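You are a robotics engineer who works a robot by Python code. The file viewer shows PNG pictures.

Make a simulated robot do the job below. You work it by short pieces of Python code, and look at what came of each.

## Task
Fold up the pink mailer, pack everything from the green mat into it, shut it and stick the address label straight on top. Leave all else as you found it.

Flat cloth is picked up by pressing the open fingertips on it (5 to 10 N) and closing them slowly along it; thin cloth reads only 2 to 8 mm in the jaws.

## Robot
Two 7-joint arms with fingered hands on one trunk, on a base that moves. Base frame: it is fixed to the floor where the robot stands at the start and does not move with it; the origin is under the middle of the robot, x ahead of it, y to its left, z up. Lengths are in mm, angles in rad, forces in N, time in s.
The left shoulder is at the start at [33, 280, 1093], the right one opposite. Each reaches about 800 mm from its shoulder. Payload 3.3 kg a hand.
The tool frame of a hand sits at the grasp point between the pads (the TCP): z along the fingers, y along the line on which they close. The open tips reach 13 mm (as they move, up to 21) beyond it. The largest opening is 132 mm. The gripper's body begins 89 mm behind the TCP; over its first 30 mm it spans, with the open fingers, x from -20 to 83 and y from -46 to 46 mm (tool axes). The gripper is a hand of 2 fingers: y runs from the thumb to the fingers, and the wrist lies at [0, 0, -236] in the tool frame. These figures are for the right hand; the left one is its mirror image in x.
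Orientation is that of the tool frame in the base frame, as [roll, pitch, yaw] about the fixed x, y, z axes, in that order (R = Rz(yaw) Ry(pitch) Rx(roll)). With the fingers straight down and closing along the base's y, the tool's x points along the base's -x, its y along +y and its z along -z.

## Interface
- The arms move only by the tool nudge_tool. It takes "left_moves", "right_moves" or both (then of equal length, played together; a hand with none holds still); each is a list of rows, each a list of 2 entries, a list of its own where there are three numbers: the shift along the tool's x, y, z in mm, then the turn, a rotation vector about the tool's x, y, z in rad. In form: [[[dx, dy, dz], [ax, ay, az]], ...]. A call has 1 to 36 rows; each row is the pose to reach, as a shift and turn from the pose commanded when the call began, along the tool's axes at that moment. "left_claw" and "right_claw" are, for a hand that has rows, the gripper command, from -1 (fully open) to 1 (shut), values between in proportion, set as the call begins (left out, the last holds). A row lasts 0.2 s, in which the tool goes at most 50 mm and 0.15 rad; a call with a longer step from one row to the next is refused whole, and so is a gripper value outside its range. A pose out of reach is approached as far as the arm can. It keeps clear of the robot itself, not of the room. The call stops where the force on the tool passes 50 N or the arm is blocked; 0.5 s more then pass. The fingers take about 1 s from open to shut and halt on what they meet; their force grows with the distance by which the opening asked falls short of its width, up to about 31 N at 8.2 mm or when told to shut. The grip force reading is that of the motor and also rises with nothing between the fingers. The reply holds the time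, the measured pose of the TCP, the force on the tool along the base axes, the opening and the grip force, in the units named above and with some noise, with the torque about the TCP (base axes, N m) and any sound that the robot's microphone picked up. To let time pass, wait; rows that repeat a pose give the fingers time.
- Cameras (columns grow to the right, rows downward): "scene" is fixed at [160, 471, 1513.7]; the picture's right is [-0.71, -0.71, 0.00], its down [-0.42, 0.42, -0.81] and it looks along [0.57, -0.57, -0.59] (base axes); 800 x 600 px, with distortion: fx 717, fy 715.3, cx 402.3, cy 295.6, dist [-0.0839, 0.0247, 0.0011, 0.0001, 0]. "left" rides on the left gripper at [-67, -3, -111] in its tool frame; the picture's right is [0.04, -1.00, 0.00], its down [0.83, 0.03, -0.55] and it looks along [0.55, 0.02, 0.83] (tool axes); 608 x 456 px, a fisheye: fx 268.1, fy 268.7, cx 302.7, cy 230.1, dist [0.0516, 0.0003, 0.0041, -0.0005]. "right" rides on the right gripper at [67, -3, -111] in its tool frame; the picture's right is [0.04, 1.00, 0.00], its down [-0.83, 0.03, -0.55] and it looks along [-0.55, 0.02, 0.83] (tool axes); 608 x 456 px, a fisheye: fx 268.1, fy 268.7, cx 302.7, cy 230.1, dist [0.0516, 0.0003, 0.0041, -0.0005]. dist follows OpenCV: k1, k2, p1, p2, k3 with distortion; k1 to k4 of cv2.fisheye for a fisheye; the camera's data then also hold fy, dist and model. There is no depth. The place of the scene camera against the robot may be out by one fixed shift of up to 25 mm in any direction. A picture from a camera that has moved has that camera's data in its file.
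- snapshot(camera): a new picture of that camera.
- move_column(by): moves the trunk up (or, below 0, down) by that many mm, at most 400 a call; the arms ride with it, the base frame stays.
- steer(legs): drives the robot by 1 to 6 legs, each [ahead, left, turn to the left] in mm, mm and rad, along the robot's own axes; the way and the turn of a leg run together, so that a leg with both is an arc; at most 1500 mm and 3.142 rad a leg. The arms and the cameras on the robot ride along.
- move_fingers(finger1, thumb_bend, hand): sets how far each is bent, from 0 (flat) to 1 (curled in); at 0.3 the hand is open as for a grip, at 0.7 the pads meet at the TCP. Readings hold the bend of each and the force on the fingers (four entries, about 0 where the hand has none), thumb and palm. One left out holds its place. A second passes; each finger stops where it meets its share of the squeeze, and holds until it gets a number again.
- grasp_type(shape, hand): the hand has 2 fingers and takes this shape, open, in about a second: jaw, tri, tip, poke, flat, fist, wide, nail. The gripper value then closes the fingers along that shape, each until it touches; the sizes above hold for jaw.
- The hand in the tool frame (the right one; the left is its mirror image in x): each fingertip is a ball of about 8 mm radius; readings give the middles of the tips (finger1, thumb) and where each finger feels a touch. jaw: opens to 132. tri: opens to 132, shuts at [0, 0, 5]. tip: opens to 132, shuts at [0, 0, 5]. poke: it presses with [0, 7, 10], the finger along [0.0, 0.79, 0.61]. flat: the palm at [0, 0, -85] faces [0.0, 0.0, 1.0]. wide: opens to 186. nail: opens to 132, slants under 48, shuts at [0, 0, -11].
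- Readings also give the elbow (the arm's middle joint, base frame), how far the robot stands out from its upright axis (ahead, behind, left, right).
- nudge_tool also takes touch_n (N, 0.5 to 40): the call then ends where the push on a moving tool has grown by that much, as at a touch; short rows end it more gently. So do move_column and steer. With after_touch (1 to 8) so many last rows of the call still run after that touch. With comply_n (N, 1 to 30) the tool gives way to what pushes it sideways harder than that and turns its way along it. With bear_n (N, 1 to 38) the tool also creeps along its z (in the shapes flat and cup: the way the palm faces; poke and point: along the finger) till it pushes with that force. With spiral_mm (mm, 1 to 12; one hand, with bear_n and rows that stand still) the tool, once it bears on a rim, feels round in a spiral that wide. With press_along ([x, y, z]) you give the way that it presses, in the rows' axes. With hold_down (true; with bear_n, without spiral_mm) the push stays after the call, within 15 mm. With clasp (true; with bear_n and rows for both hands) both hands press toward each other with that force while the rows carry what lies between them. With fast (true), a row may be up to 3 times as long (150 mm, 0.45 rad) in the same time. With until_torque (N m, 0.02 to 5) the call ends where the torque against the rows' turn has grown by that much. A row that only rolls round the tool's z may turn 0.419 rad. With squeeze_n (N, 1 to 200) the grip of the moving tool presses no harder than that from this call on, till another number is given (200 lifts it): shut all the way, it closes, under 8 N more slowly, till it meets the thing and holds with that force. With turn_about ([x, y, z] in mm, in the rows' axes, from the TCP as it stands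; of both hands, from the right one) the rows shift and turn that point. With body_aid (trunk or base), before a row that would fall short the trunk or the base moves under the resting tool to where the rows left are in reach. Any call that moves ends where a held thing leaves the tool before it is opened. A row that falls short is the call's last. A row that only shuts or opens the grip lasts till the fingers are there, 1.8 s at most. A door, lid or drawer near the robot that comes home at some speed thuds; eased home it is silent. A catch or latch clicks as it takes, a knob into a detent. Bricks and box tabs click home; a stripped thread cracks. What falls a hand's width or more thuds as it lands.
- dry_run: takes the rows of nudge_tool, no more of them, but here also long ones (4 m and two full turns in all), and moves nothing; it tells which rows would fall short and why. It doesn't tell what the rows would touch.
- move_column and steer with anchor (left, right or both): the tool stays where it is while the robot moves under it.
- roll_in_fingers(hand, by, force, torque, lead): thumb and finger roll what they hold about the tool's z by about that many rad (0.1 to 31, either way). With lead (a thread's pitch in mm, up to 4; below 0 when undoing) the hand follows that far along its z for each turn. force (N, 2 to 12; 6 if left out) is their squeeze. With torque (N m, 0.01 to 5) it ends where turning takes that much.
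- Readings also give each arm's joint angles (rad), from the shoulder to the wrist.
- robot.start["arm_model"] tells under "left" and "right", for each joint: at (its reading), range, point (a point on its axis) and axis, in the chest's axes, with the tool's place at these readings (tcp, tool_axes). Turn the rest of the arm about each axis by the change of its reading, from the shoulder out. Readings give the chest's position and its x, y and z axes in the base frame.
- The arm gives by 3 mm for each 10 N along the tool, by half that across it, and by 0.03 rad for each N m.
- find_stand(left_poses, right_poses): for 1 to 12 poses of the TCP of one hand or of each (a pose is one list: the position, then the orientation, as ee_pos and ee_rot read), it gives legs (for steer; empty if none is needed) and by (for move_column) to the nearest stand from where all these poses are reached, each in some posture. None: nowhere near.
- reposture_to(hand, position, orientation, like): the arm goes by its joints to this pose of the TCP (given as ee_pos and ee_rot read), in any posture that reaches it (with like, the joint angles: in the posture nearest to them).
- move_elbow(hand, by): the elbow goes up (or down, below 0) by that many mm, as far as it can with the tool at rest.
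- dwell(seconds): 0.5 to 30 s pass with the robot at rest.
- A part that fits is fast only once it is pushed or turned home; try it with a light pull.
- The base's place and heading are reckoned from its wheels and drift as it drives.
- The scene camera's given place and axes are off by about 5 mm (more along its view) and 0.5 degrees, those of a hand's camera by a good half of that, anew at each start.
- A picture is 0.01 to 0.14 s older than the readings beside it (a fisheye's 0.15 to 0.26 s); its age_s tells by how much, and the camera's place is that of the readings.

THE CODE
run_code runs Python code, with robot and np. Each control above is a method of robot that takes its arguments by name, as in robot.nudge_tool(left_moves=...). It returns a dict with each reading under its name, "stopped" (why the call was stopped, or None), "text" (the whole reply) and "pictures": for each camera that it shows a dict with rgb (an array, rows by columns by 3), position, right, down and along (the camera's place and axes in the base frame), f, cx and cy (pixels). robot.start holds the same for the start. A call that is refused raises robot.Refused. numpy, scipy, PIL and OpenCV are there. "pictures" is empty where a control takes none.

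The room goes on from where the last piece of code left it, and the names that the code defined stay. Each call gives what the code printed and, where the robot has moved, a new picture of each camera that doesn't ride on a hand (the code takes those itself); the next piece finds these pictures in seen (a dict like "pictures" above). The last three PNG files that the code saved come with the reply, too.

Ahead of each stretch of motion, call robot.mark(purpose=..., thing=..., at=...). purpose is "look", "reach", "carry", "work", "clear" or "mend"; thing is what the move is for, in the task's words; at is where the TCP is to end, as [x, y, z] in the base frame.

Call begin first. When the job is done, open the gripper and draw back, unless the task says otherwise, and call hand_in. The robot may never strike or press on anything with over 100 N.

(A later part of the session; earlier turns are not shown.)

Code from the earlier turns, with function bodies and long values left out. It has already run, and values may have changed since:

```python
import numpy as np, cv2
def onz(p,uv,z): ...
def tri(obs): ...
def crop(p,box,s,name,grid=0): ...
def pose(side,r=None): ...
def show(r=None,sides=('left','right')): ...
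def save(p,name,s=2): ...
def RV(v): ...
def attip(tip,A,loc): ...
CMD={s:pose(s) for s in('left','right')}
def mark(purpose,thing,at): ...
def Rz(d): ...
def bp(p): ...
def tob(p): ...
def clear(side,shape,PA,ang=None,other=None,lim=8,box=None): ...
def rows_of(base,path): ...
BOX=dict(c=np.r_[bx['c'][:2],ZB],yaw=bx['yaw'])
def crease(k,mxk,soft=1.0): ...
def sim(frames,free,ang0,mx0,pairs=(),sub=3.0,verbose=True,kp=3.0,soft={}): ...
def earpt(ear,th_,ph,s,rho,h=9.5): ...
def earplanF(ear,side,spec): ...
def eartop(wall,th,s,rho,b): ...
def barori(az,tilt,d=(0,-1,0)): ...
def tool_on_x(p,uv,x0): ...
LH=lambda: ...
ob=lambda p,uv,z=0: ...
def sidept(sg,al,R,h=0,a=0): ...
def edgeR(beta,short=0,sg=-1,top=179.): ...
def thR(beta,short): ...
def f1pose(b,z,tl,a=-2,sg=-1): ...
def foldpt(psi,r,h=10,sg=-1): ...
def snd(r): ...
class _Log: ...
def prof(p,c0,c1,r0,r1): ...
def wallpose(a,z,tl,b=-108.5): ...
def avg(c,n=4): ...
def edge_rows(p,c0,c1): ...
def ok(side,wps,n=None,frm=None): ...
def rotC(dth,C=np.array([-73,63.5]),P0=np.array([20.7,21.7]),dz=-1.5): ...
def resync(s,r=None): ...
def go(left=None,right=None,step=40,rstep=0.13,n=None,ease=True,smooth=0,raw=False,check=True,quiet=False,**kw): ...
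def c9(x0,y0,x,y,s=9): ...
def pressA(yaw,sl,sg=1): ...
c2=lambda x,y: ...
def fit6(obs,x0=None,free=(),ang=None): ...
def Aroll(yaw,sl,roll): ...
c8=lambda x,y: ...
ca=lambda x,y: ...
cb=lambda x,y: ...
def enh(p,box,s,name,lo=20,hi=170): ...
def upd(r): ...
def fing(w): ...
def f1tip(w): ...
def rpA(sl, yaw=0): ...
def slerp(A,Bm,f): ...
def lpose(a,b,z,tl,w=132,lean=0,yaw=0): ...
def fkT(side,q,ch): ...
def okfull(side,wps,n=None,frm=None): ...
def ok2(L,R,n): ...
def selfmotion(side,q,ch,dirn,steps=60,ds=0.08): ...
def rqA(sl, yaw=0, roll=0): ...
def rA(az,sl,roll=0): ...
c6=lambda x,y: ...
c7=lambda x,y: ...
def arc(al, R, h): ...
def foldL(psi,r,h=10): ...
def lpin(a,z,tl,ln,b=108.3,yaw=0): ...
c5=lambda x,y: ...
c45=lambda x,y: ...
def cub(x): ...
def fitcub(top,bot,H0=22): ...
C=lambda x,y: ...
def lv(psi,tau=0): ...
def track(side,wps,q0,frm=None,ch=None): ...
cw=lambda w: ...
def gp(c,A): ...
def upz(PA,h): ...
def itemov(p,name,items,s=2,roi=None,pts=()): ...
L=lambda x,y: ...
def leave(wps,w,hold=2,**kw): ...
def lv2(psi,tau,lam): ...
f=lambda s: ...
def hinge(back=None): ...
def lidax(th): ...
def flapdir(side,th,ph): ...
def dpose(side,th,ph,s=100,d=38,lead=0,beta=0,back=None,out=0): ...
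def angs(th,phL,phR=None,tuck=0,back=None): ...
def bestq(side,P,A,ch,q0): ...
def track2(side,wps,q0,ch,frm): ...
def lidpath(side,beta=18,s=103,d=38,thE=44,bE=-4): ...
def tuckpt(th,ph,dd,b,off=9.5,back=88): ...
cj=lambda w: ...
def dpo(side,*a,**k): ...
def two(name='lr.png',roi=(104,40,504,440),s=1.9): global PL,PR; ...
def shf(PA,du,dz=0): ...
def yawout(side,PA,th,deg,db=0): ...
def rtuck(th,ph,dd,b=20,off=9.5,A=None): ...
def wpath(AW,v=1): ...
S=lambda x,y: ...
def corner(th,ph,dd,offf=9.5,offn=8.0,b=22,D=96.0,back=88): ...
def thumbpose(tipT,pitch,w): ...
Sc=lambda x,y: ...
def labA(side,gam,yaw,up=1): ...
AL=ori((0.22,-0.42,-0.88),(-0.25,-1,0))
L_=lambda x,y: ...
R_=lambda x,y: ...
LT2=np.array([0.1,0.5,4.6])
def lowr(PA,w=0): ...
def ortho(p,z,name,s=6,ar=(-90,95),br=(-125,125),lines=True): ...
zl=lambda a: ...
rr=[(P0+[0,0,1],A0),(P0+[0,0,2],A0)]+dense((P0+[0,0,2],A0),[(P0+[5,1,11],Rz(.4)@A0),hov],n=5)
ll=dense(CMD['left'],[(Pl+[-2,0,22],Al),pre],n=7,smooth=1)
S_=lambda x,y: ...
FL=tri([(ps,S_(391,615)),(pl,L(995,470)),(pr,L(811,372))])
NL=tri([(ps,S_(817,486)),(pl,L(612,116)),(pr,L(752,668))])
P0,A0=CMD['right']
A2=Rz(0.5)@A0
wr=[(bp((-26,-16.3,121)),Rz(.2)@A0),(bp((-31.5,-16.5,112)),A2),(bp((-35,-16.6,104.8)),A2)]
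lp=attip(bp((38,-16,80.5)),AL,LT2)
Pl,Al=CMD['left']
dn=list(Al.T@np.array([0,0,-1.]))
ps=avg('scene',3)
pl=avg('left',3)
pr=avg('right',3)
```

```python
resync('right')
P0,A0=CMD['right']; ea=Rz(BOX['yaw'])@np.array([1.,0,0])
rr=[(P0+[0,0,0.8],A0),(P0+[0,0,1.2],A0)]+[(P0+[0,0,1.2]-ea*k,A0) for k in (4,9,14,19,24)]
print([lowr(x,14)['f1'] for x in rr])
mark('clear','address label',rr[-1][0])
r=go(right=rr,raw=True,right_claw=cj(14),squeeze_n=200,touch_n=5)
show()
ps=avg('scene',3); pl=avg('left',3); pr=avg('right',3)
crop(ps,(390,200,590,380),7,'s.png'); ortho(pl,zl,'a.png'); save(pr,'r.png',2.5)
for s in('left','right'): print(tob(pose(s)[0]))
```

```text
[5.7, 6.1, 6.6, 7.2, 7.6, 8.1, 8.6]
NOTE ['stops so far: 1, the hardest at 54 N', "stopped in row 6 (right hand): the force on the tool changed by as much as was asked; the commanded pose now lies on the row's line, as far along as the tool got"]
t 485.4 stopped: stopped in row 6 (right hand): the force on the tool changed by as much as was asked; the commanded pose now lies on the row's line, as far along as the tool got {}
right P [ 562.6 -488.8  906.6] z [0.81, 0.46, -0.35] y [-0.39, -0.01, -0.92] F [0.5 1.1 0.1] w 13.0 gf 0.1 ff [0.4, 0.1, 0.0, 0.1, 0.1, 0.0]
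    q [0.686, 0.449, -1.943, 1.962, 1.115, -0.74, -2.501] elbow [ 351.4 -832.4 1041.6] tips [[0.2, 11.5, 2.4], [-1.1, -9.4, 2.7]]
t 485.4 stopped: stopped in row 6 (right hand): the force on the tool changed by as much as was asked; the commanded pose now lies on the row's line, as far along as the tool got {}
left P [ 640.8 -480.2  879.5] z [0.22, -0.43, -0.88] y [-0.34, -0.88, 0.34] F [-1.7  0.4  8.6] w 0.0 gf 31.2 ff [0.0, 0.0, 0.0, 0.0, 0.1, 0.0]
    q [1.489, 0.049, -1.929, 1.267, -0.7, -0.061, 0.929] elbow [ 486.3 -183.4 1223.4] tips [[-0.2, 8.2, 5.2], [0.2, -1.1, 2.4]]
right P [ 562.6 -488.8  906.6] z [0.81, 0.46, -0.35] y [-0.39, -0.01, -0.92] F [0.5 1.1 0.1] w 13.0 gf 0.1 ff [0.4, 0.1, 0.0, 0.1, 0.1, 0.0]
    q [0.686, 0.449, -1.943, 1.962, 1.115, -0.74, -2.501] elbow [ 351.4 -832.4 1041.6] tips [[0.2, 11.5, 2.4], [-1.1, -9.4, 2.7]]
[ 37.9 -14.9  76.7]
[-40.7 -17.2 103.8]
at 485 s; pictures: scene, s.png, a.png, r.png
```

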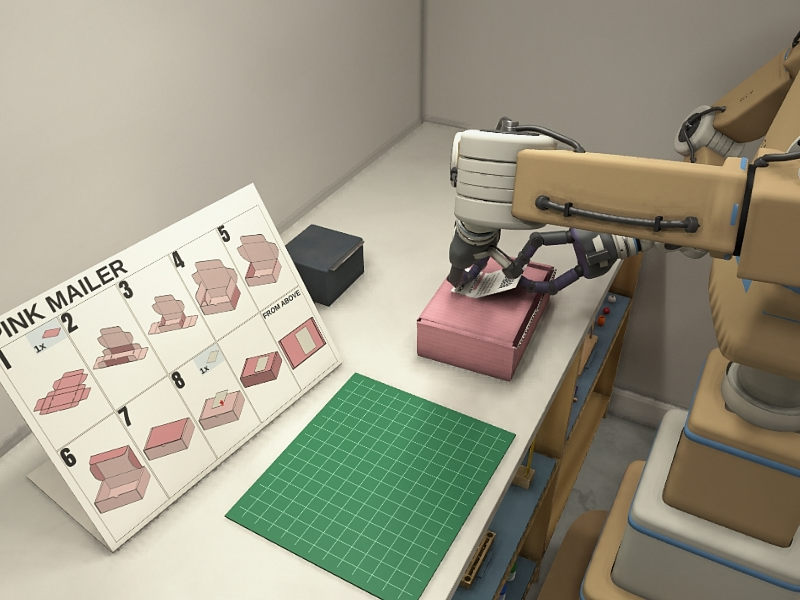

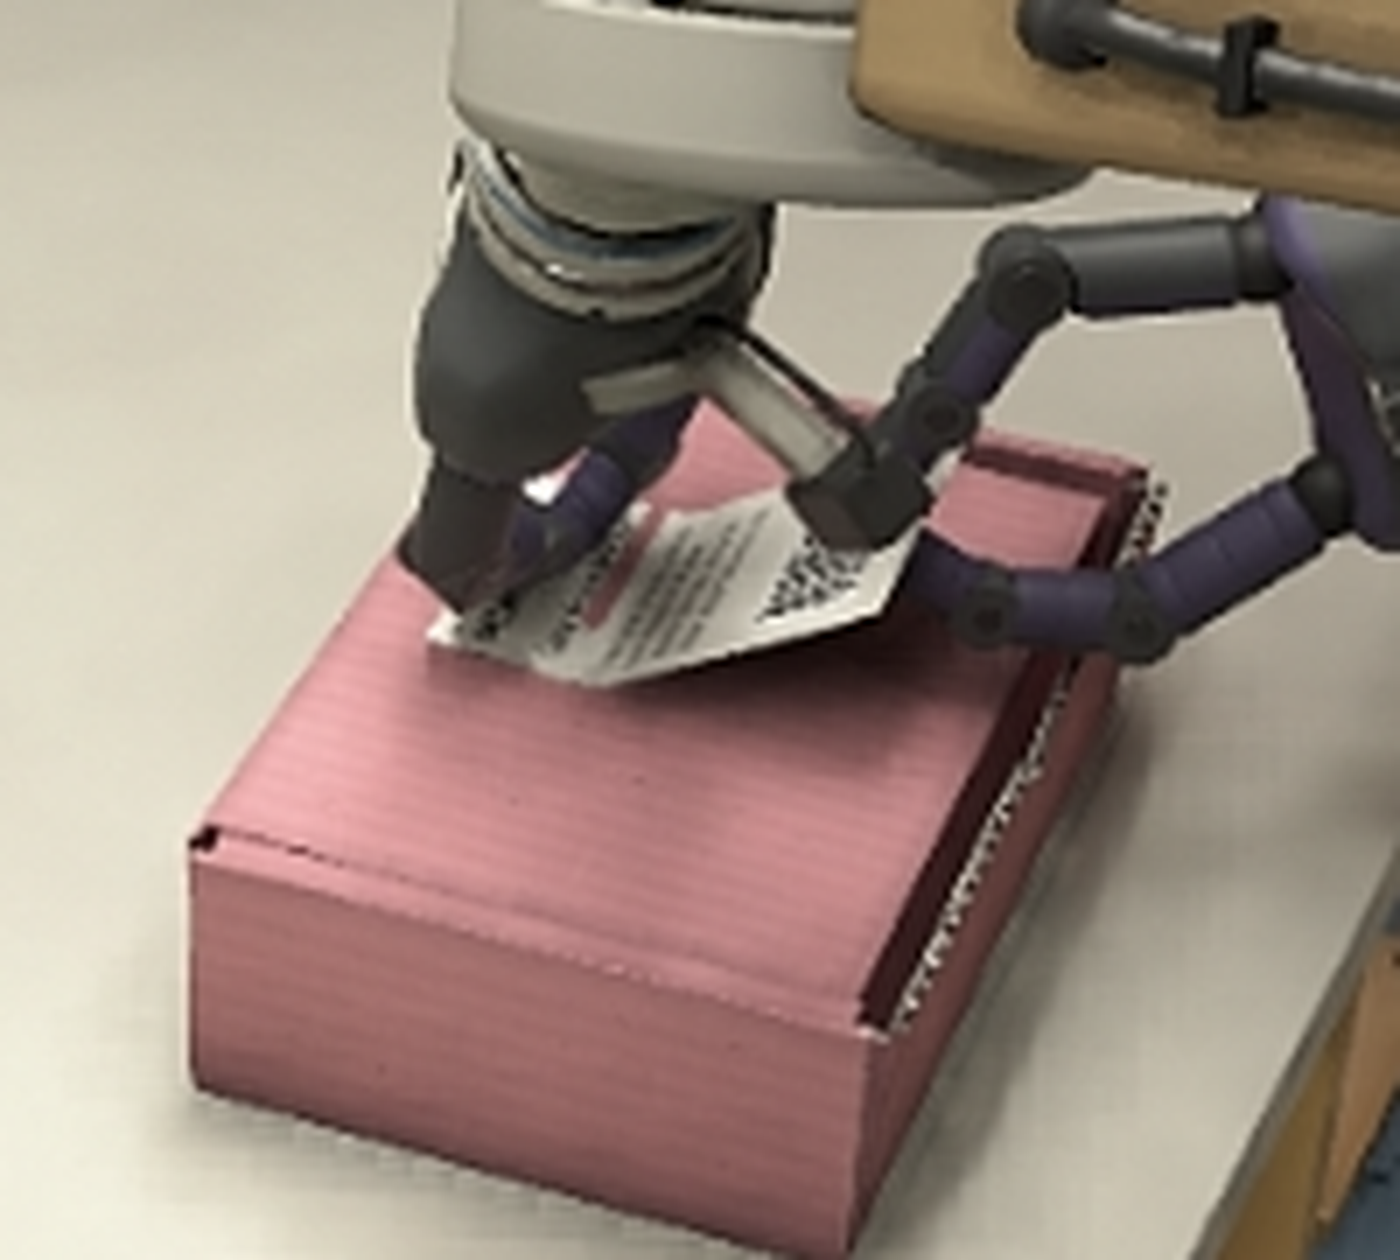

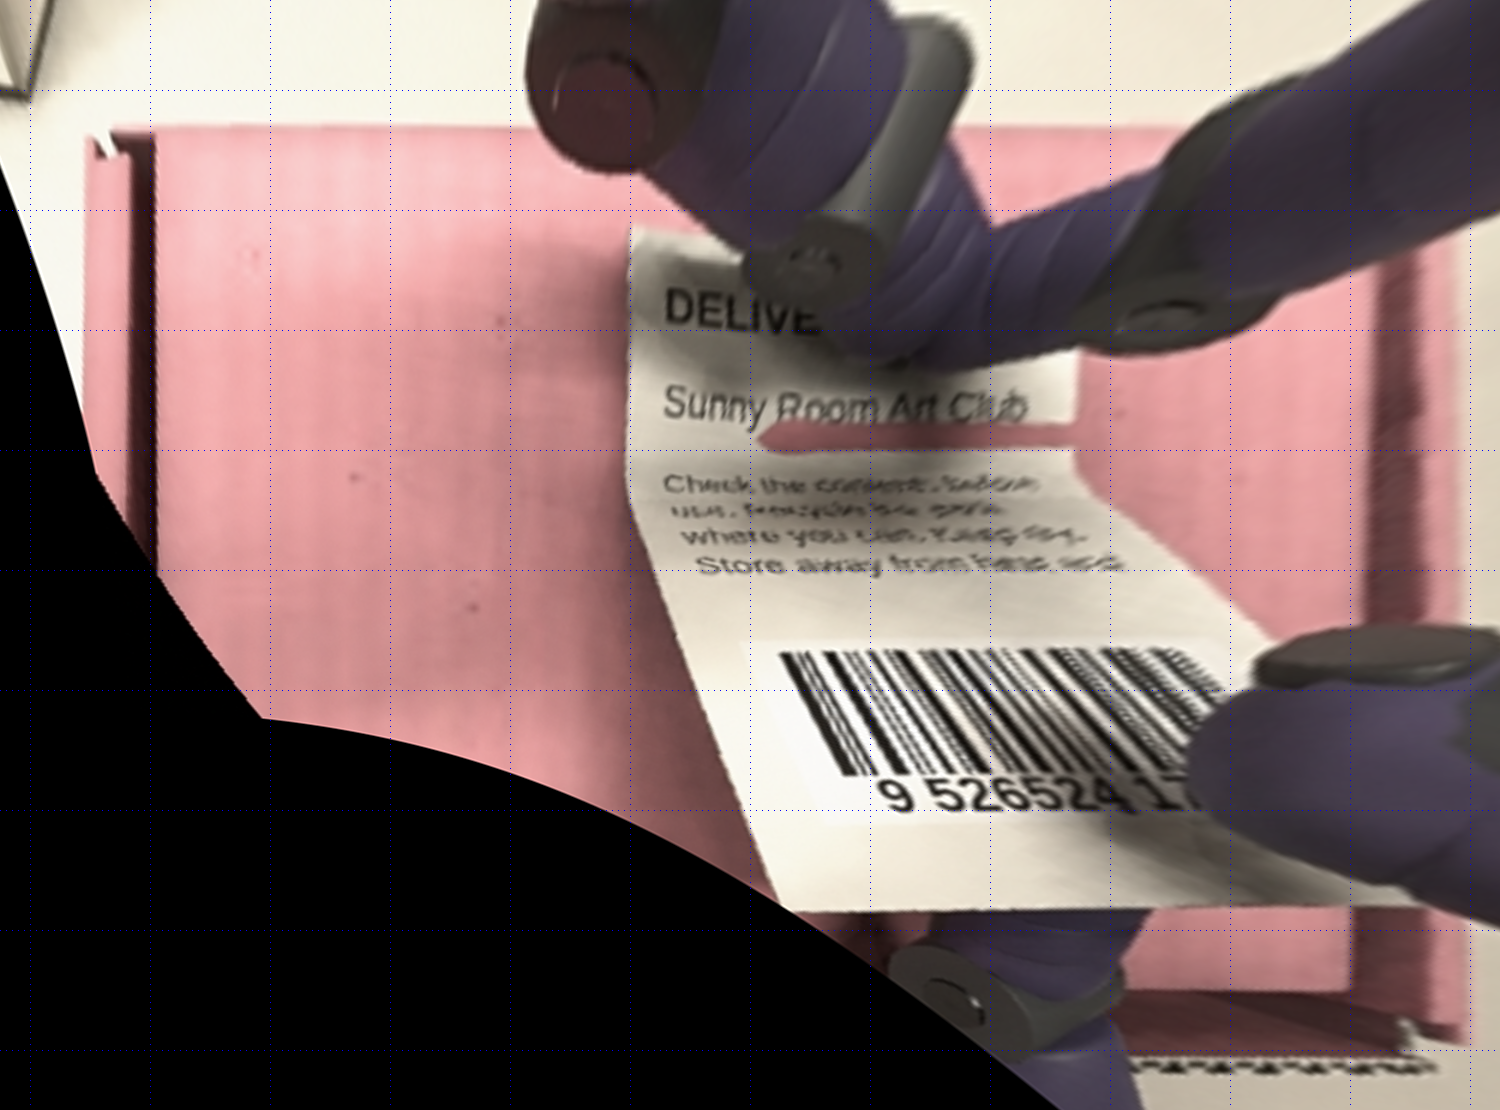

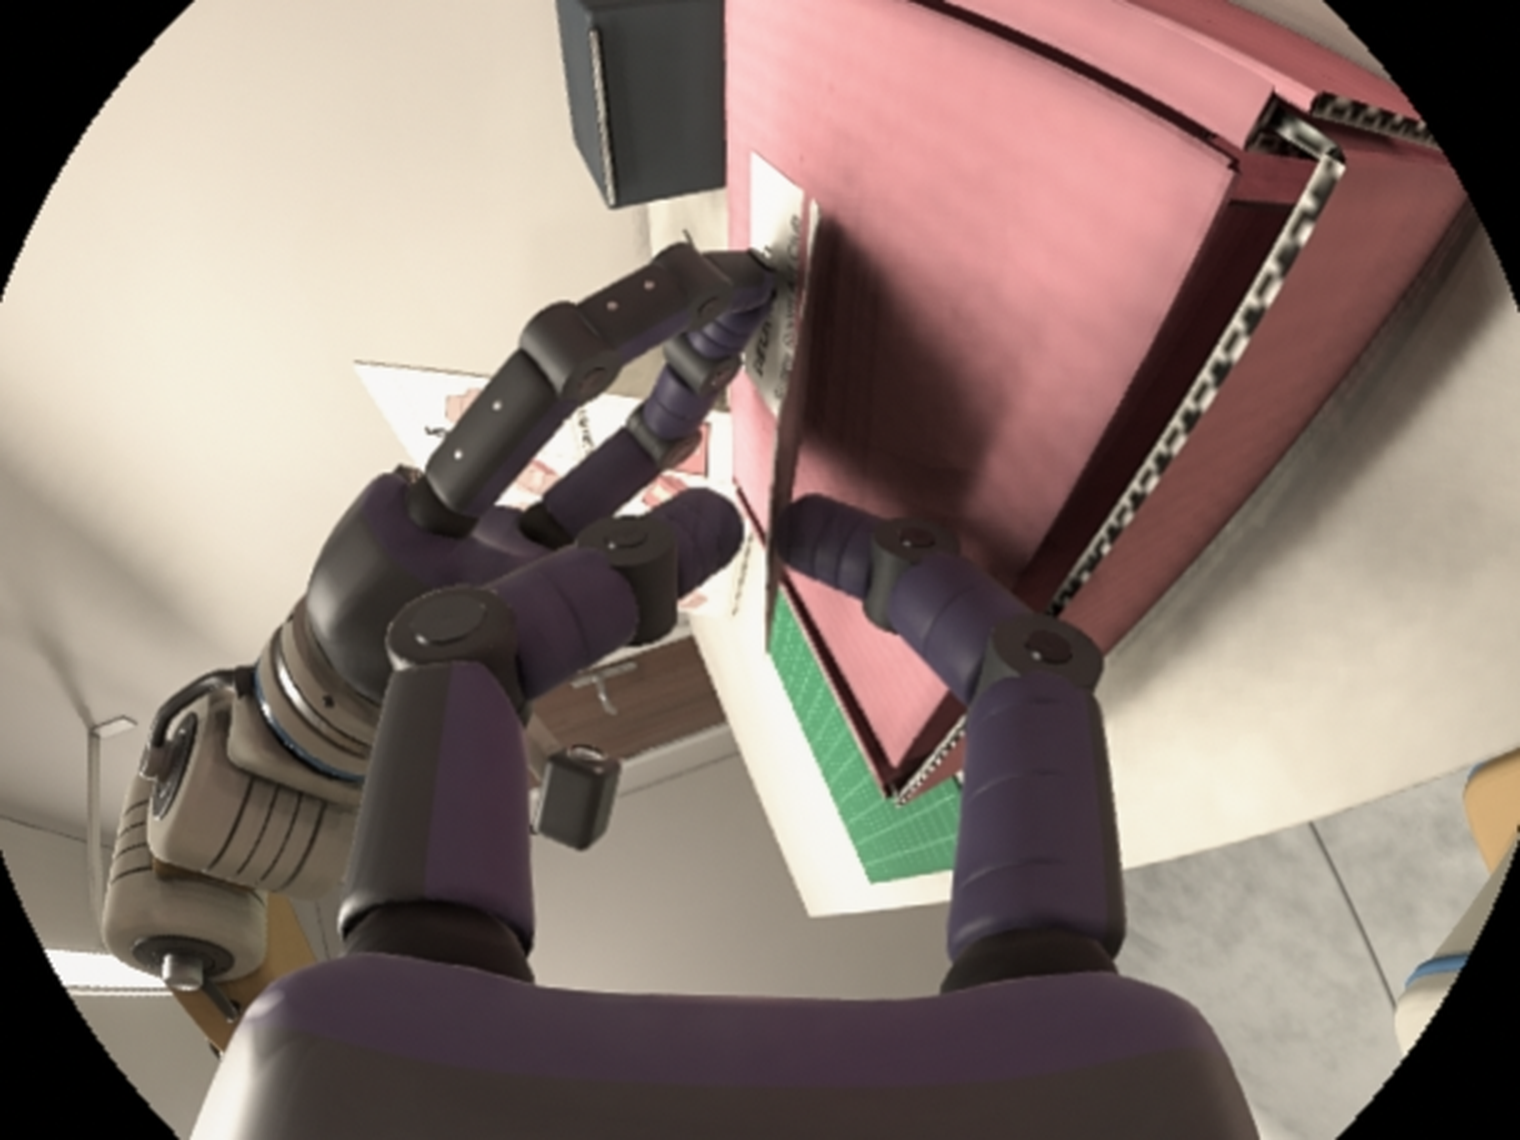

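```python
print(r['right_touch'])
BOX['c']=bp((-3.2,-0.6,0))
resync('right')
P0,A0=CMD['right']; ea=Rz(BOX['yaw'])@np.array([1.,0,0]); eb=Rz(BOX['yaw'])@np.array([0,1.,0])
CL=np.array([0,3.7,2.5]); C0=P0+A0@CL; print('contact',tob(C0))
def peel(deg,back,dz=0):
    A=RV(eb*np.radians(deg))@A0
    return attip(C0-ea*back+[0,0,dz],A,CL)
rr=[peel(*x) for x in ((4,0),(11,0.5),(18,1),(25,1.5),(31,2.5),(35,5),(37,9),(38,14),(38,19),(38,24))]
PL=pose('left')
for x in rr: print(tob(x[0]),np.round(x[1][:,2],2),lowr(x,14)['f1'],clear('right',fing(14),x,lim=8,other=('left',fing(0),PL)))
print(robot.dry_run(right_moves=rows_of(CMD['right'],rr))['text'])
```

```text
[[-0.3, 5.2, 4.3], None]
contact [-36.8 -15.5  99.5]
[-37.2 -16.6 103.8] [ 0.8  0.5 -0.4] 8.2 {}
[-37.1 -16.6 103.8] [ 0.7  0.5 -0.5] 11.9 {}
[-37.1 -16.6 103.8] [ 0.7  0.5 -0.6] 15.2 {}
[-37.1 -16.6 103.7] [ 0.6  0.4 -0.7] 18.6 {'th~f1': 18.5}
[-37.7 -16.6 103.5] [ 0.5  0.4 -0.7] 19.8 {'th~f1': 16.3}
[-39.9 -16.6 103.4] [ 0.5  0.4 -0.8] 20.4 {'th~f1': 16.7}
[-43.8 -16.6 103.3] [ 0.4  0.4 -0.8] 20.7 {'th~f1': 19.4}
[-48.7 -16.6 103.3] [ 0.4  0.4 -0.8] 20.9 {}
[-53.7 -16.6 103.3] [ 0.4  0.4 -0.8] 20.9 {}
[-58.7 -16.6 103.3] [ 0.4  0.4 -0.8] 20.9 {}
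every row is in reach
right fingertips at the last pose, as now bent (base frame): [[653.0, -312.0, 899.0], [670.0, -305.0, 909.0]]
at 485 s; pictures: scene
```

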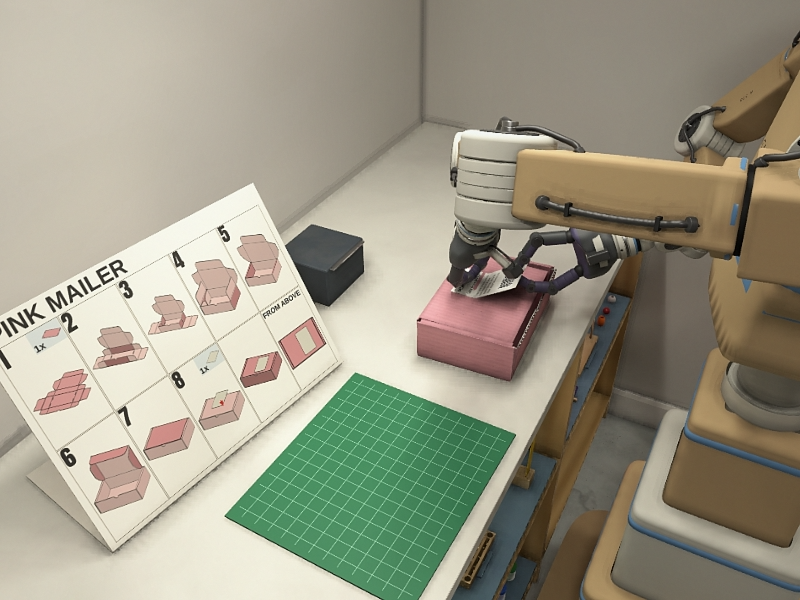

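```python
CL2=np.array([0,13,4.8])
def peel(deg,back,dz,f):
    A=RV(eb*np.radians(deg))@A0
    return attip(C0-ea*back+[0,0,dz],A,CL+(CL2-CL)*f)
rr=[peel(*x) for x in ((4,0,-1,0.35),(11,1,-3,0.8),(18,2,-4,1),(25,2.5,-4,1),(31,3.5,-4,1),(35,6,-4,1),(37,10,-4,1),(38,15,-4,1),(38,20,-4,1),(38,25,-4,1))]
for x in rr: print(tob(x[0]),lowr(x,26)['f1'],clear('right',fing(26),x,lim=4,other=('left',fing(0),PL)))
mark('mend','address label',rr[-1][0])
r=go(right=rr,raw=True,right_claw=cj(26),touch_n=5)
show(sides=['left']); print(r['right_touch'])
ps=avg('scene',3); pl=avg('left',3); pr=avg('right',3)
crop(ps,(390,200,590,380),7,'s.png'); ortho(pl,zl,'a.png'); save(pr,'r.png',2.5)
for s in('left','right'): print(tob(pose(s)[0]))
```

```text
[-36.3 -17.  106.1] 8.4 {}
[-34.9 -17.5 107.9] 13.8 {}
[-33.6 -17.7 108.2] 17.9 {}
[-32.6 -17.7 107.4] 18.7 {'th~f1': 11.7}
[-32.4 -17.7 106.7] 19.4 {'th~f1': 8.4}
[-34.1 -17.7 106.1] 19.9 {'th~f1': 8.4}
[-37.8 -17.7 105.8] 20.1 {'th~f1': 11.0}
[-42.6 -17.7 105.6] 20.2 {'th~f1': 15.3}
[-47.6 -17.7 105.6] 20.2 {}
[-52.6 -17.7 105.6] 20.2 {}
NOTE ['stops so far: 1, the hardest at 54 N']
t 488.0 stopped: None {}
right P [ 545.4 -493.7  911.2] z [0.42, 0.43, -0.8] y [-0.87, -0.05, -0.48] F [ 0.6  0.6 -0.7] w 26.7 gf 0.2 ff [0.0, 0.1, 0.0, 0.0, 0.0, 0.0]
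    q [1.038, 0.447, -1.34, 2.061, -1.133, -0.819, -0.545] elbow [ 427.7 -831.8 1123.3] tips [[0.0, 20.9, 4.7], [-0.4, -21.1, 4.3]]
t 488.0 stopped: None {}
left P [ 640.3 -480.2  879.3] z [0.22, -0.43, -0.88] y [-0.34, -0.88, 0.34] F [-0.8 -0.1  7.4] w 0.0 gf 30.9 ff [0.1, 0.0, 0.0, 0.0, 0.1, 0.0]
    q [1.489, 0.052, -1.929, 1.274, -0.698, -0.066, 0.93] elbow [ 489.4 -180.8 1220.8] tips [[-0.2, 8.2, 5.2], [0.2, -1.1, 2.4]]
Traceback (most recent call last):
  File "code334", line 10, in <module>
    show(sides=['left']); print(r['right_touch'])
                                ~^^^^^^^^^^^^^^^
KeyError: 'right_touch'
at 488 s; pictures: scene
```

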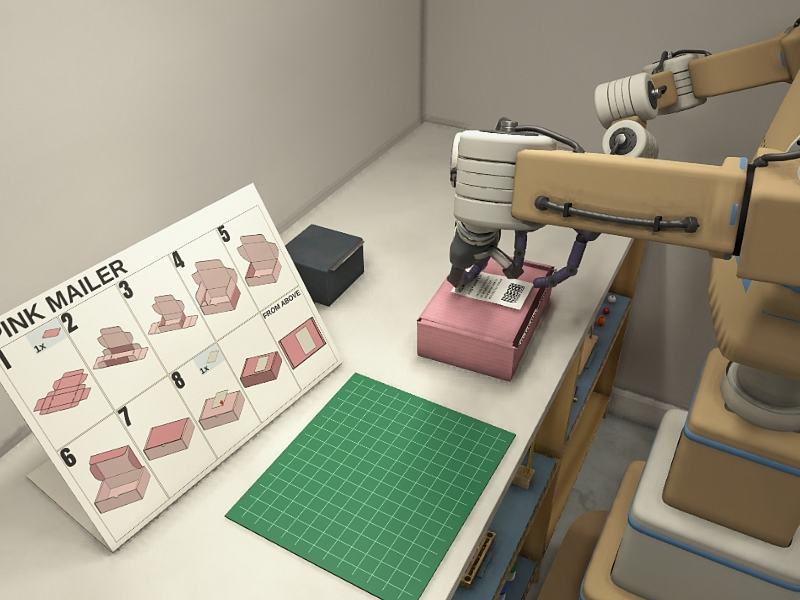

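```python
ps=avg('scene',3); pl=avg('left',3); pr=avg('right',3)
ortho(ps,zl,'s.png'); ortho(pl,zl,'a.png'); save(pr,'r.png',2.5)
for s in('left','right'): print(tob(pose(s)[0]))
```

```text
[ 40.7 -14.3  76.5]
[-55.  -20.  108.4]
at 488 s; pictures: s.png, a.png, r.png
```

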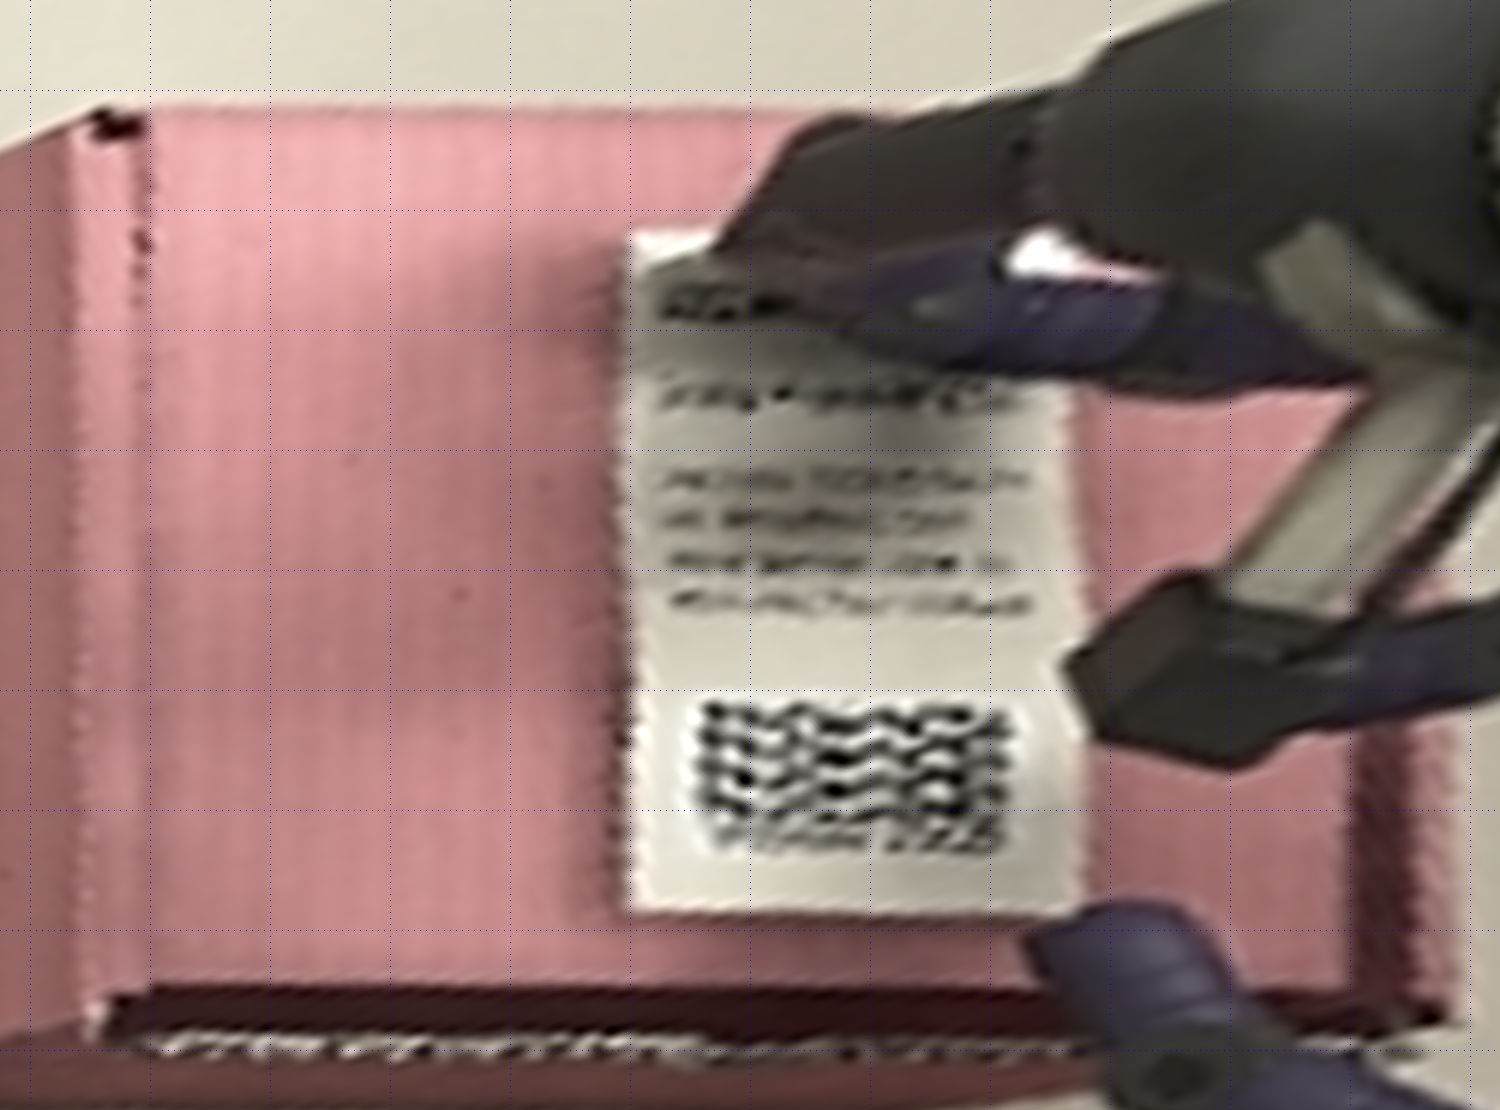

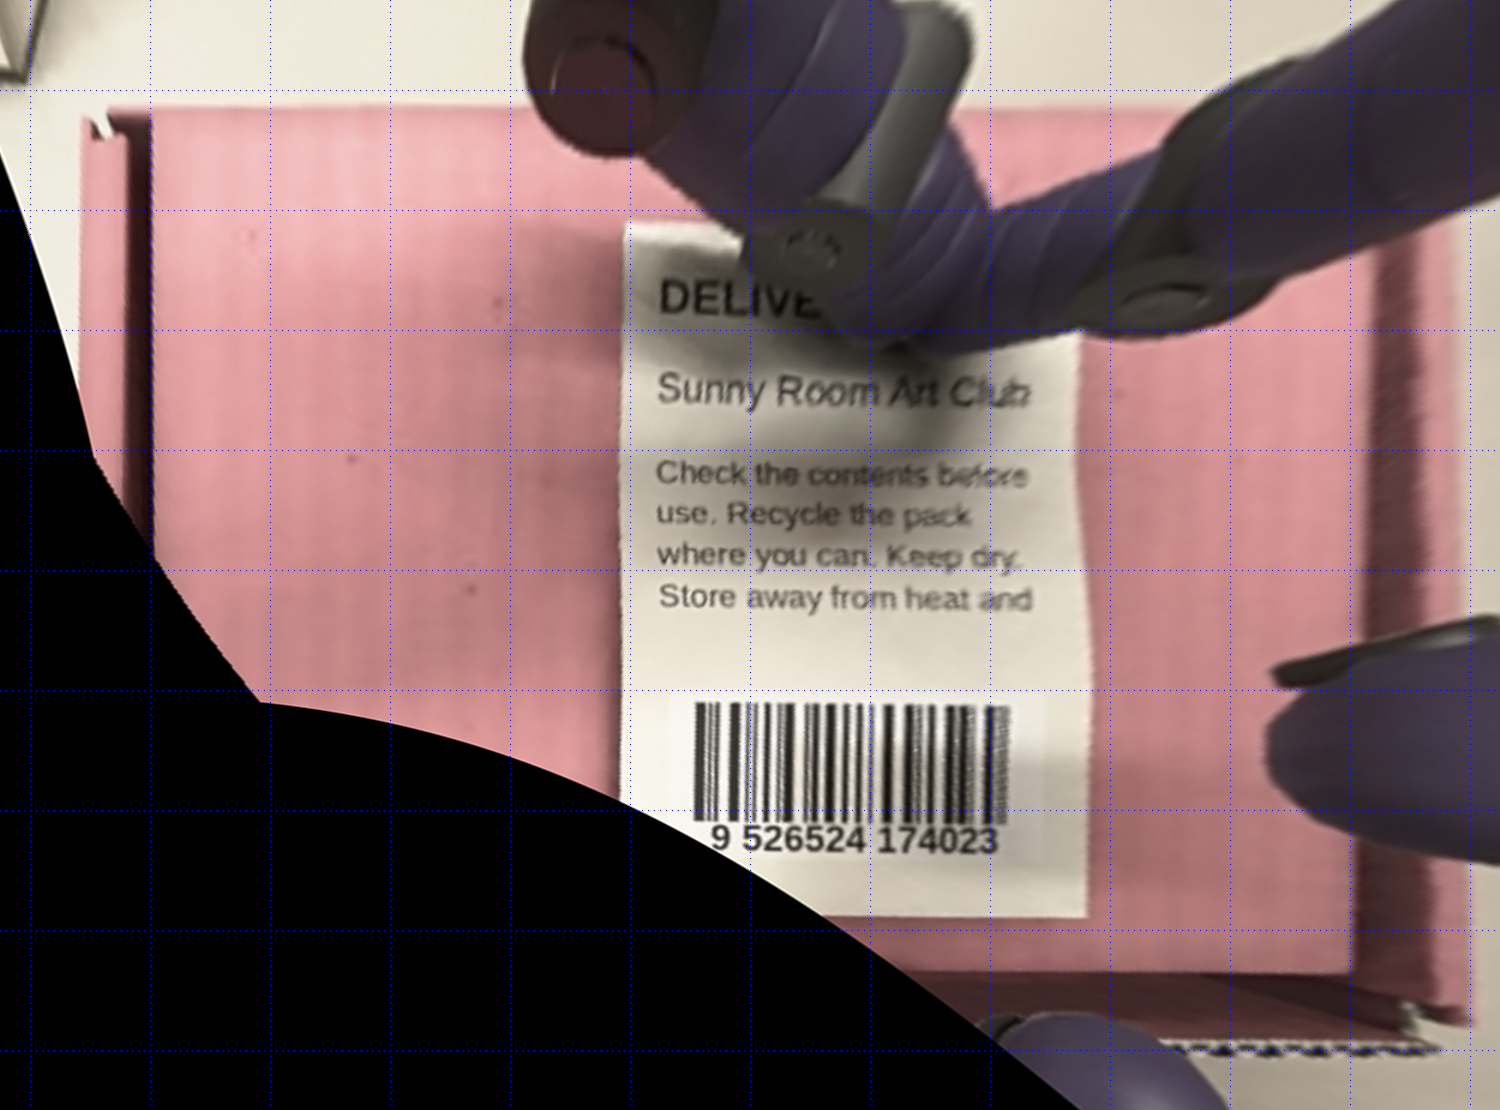

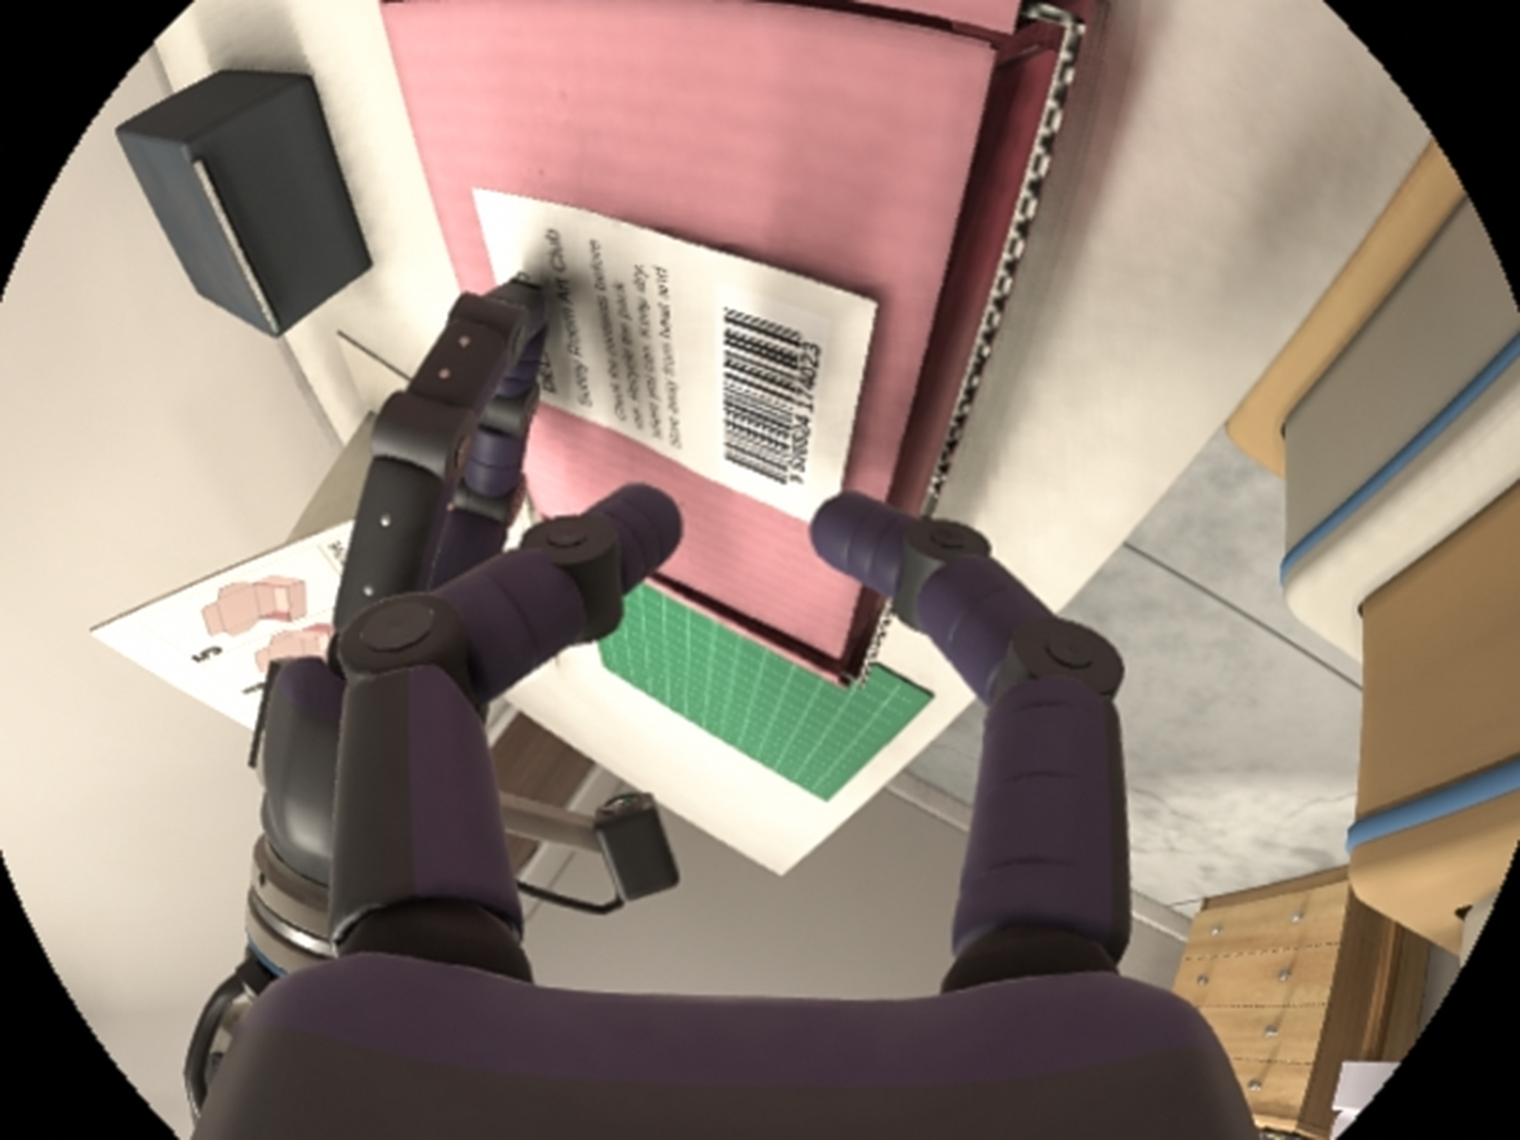

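```python
resync('right')
P0,A0=CMD['right']; FT=np.array([0,20.9,4.7])
hold=attip(bp((-25,-86,75)),A0,FT)
wr=[attip(bp((-48,-58,88)),A0,FT),hold]
Al=pose('left')[1]; z0=76.9
pts=[(-46,-14),(-46,9),(46,9),(46,-37),(-46,-37)]
zz=lambda a:z0+(a-40)/144*3.0
wl=[(bp((a,b,zz(a))),Al) for a,b in pts]
print(robot.dry_run(right_moves=rows_of(CMD['right'],wr))['text'])
resync('left')
print(robot.dry_run(left_moves=rows_of(CMD['left'],wl))['text'])
for a,b in [(40,-14),(0,-14),(-46,-14),(-46,9),(46,-37),(20,-37),(0,-37),(-20,-37),(-46,-37)]:
    print(a,b,clear('left',fing(0),(bp((a,b,zz(a))),Al),lim=8,other=('right',fing(26),hold)))
print(clear('right',fing(26),hold,lim=10))
```

```text
every row is in reach
right fingertips at the last pose, as now bent (base frame): [[720.0, -358.0, 876.0], [754.0, -346.0, 897.0]]
every row is in reach
left fingertips at the last pose, as now bent (base frame): [[681.0, -331.0, 874.0], [681.0, -322.0, 874.0]]
40 -14 {'th-lid': -2.2, 'f1-lid': 3.3}
0 -14 {'th-lid': -2.3, 'f1-lid': 3.2}
-46 -14 {'th-lid': -2.5, 'f1-lid': 3.0}
-46 9 {'th-lid': -2.5, 'f1-lid': 3.0}
46 -37 {'th-lid': -2.2, 'f1-lid': 3.4}
20 -37 {'th-lid': -2.3, 'f1-lid': 3.3, 'f1~th': 16.4}
0 -37 {'th-lid': -2.3, 'f1-lid': 3.2}
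-20 -37 {'th-lid': -2.4, 'f1-lid': 3.1, 'f1~f1': 19.6}
-46 -37 {'th-lid': -2.5, 'f1-lid': 3.0}
{'f1-lid': 4.5}
at 488 s; pictures: scene
```

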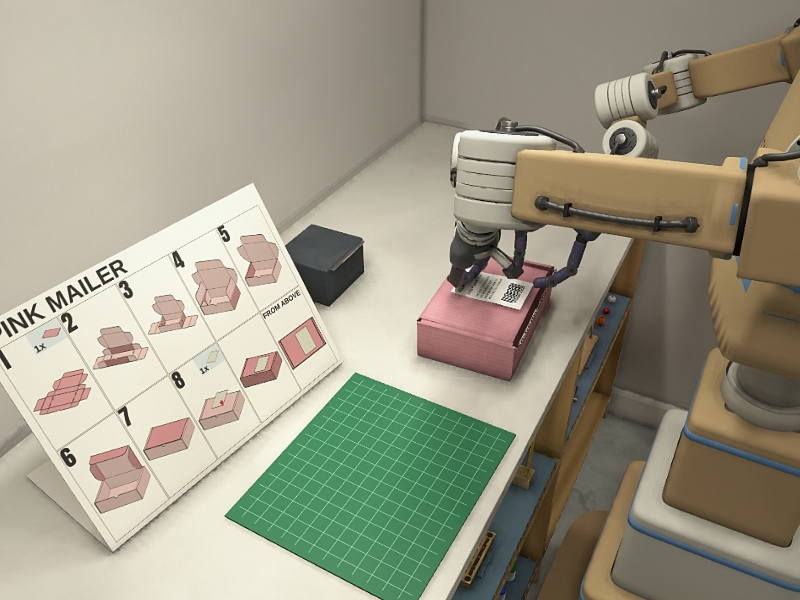

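```python
mark('reach','pink mailer',hold[0])
r=go(right=wr,step=25,smooth=1)
Pr,Ar=CMD['right']
r=go(right=[(Pr,Ar)]*3,raw=True,bear_n=6,press_along=[float(x) for x in Ar.T@[0,0,-1.]],hold_down=True)
resync('left'); Pl,Al=CMD['left']; zc=tob(Pl)[2]; a0=tob(Pl)[0]
w1=[(bp((-46,-14,zc+(-46-a0)/144*3.0)),Al)]
mark('work','address label',w1[0][0])
r=go(left=w1,n=8,bear_n=6,press_along=[float(x) for x in Al.T@[0,0,-1.]])
show(sides=['right'])
ps=avg('scene',3); pl=avg('left',3); pr=avg('right',3)
ortho(ps,zl,'s.png'); ortho(pr,zl,'a.png'); save(pr,'r.png',2.5)
for s in('left','right'): print(tob(pose(s)[0]))
```

```text
NOTE ['stops so far: 1, the hardest at 54 N']
t 489.6 stopped: None {}
right P [ 597.9 -558.2  890.3] z [0.42, 0.43, -0.8] y [-0.87, -0.05, -0.48] F [ 0.4 -0.2 -0.3] w 26.6 gf 0.1 ff [0.1, 0.0, 0.0, 0.0, 0.1, 0.0]
    q [0.986, 0.654, -1.285, 1.916, -0.901, -0.609, -0.929] elbow [ 397.1 -885.5 1126.5] tips [[0.0, 20.9, 4.7], [-0.4, -21.1, 4.3]]
NOTE ['stops so far: 1, the hardest at 54 N']
t 490.7 stopped: None {}
right P [ 596.9 -557.6  885.6] z [0.42, 0.43, -0.8] y [-0.87, -0.05, -0.48] F [-2.  -0.6  4.1] w 26.4 gf 0.1 ff [4.8, 0.0, 0.0, 0.0, 0.0, 0.0]
    q [0.974, 0.653, -1.288, 1.906, -0.883, -0.611, -0.949] elbow [ 395.8 -884.3 1124. ] tips [[-0.4, 17.9, 4.2], [-0.4, -21.1, 4.3]]
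NOTE ['stops so far: 1, the hardest at 54 N']
t 492.6 stopped: None {}
left P [ 553.2 -485.2  877.1] z [0.23, -0.43, -0.88] y [-0.34, -0.88, 0.34] F [2.3 0.4 4.7] w 0.0 gf 30.4 ff [0.0, 0.0, 0.0, 0.1, 0.0, 0.1]
    q [1.456, 0.11, -1.89, 1.663, -0.773, -0.361, 1.126] elbow [ 485.6 -162.9 1215.2] tips [[-0.2, 8.2, 5.2], [0.2, -1.1, 2.4]]
t 492.6 stopped: None {}
right P [ 598.5 -558.3  887.5] z [0.42, 0.43, -0.8] y [-0.87, -0.05, -0.49] F [-0.   0.5  6. ] w 26.4 gf 0.1 ff [6.0, 0.0, 0.0, 0.0, 0.0, 0.0]
    q [0.977, 0.654, -1.286, 1.911, -0.885, -0.611, -0.944] elbow [ 399.2 -886.  1124.5] tips [[-0.2, 19.7, 5.0], [-0.4, -21.1, 4.3]]
[-46.6 -12.2  74.3]
[ -7.4 -88.8  84.7]
at 493 s; pictures: scene, s.png, a.png, r.png
```

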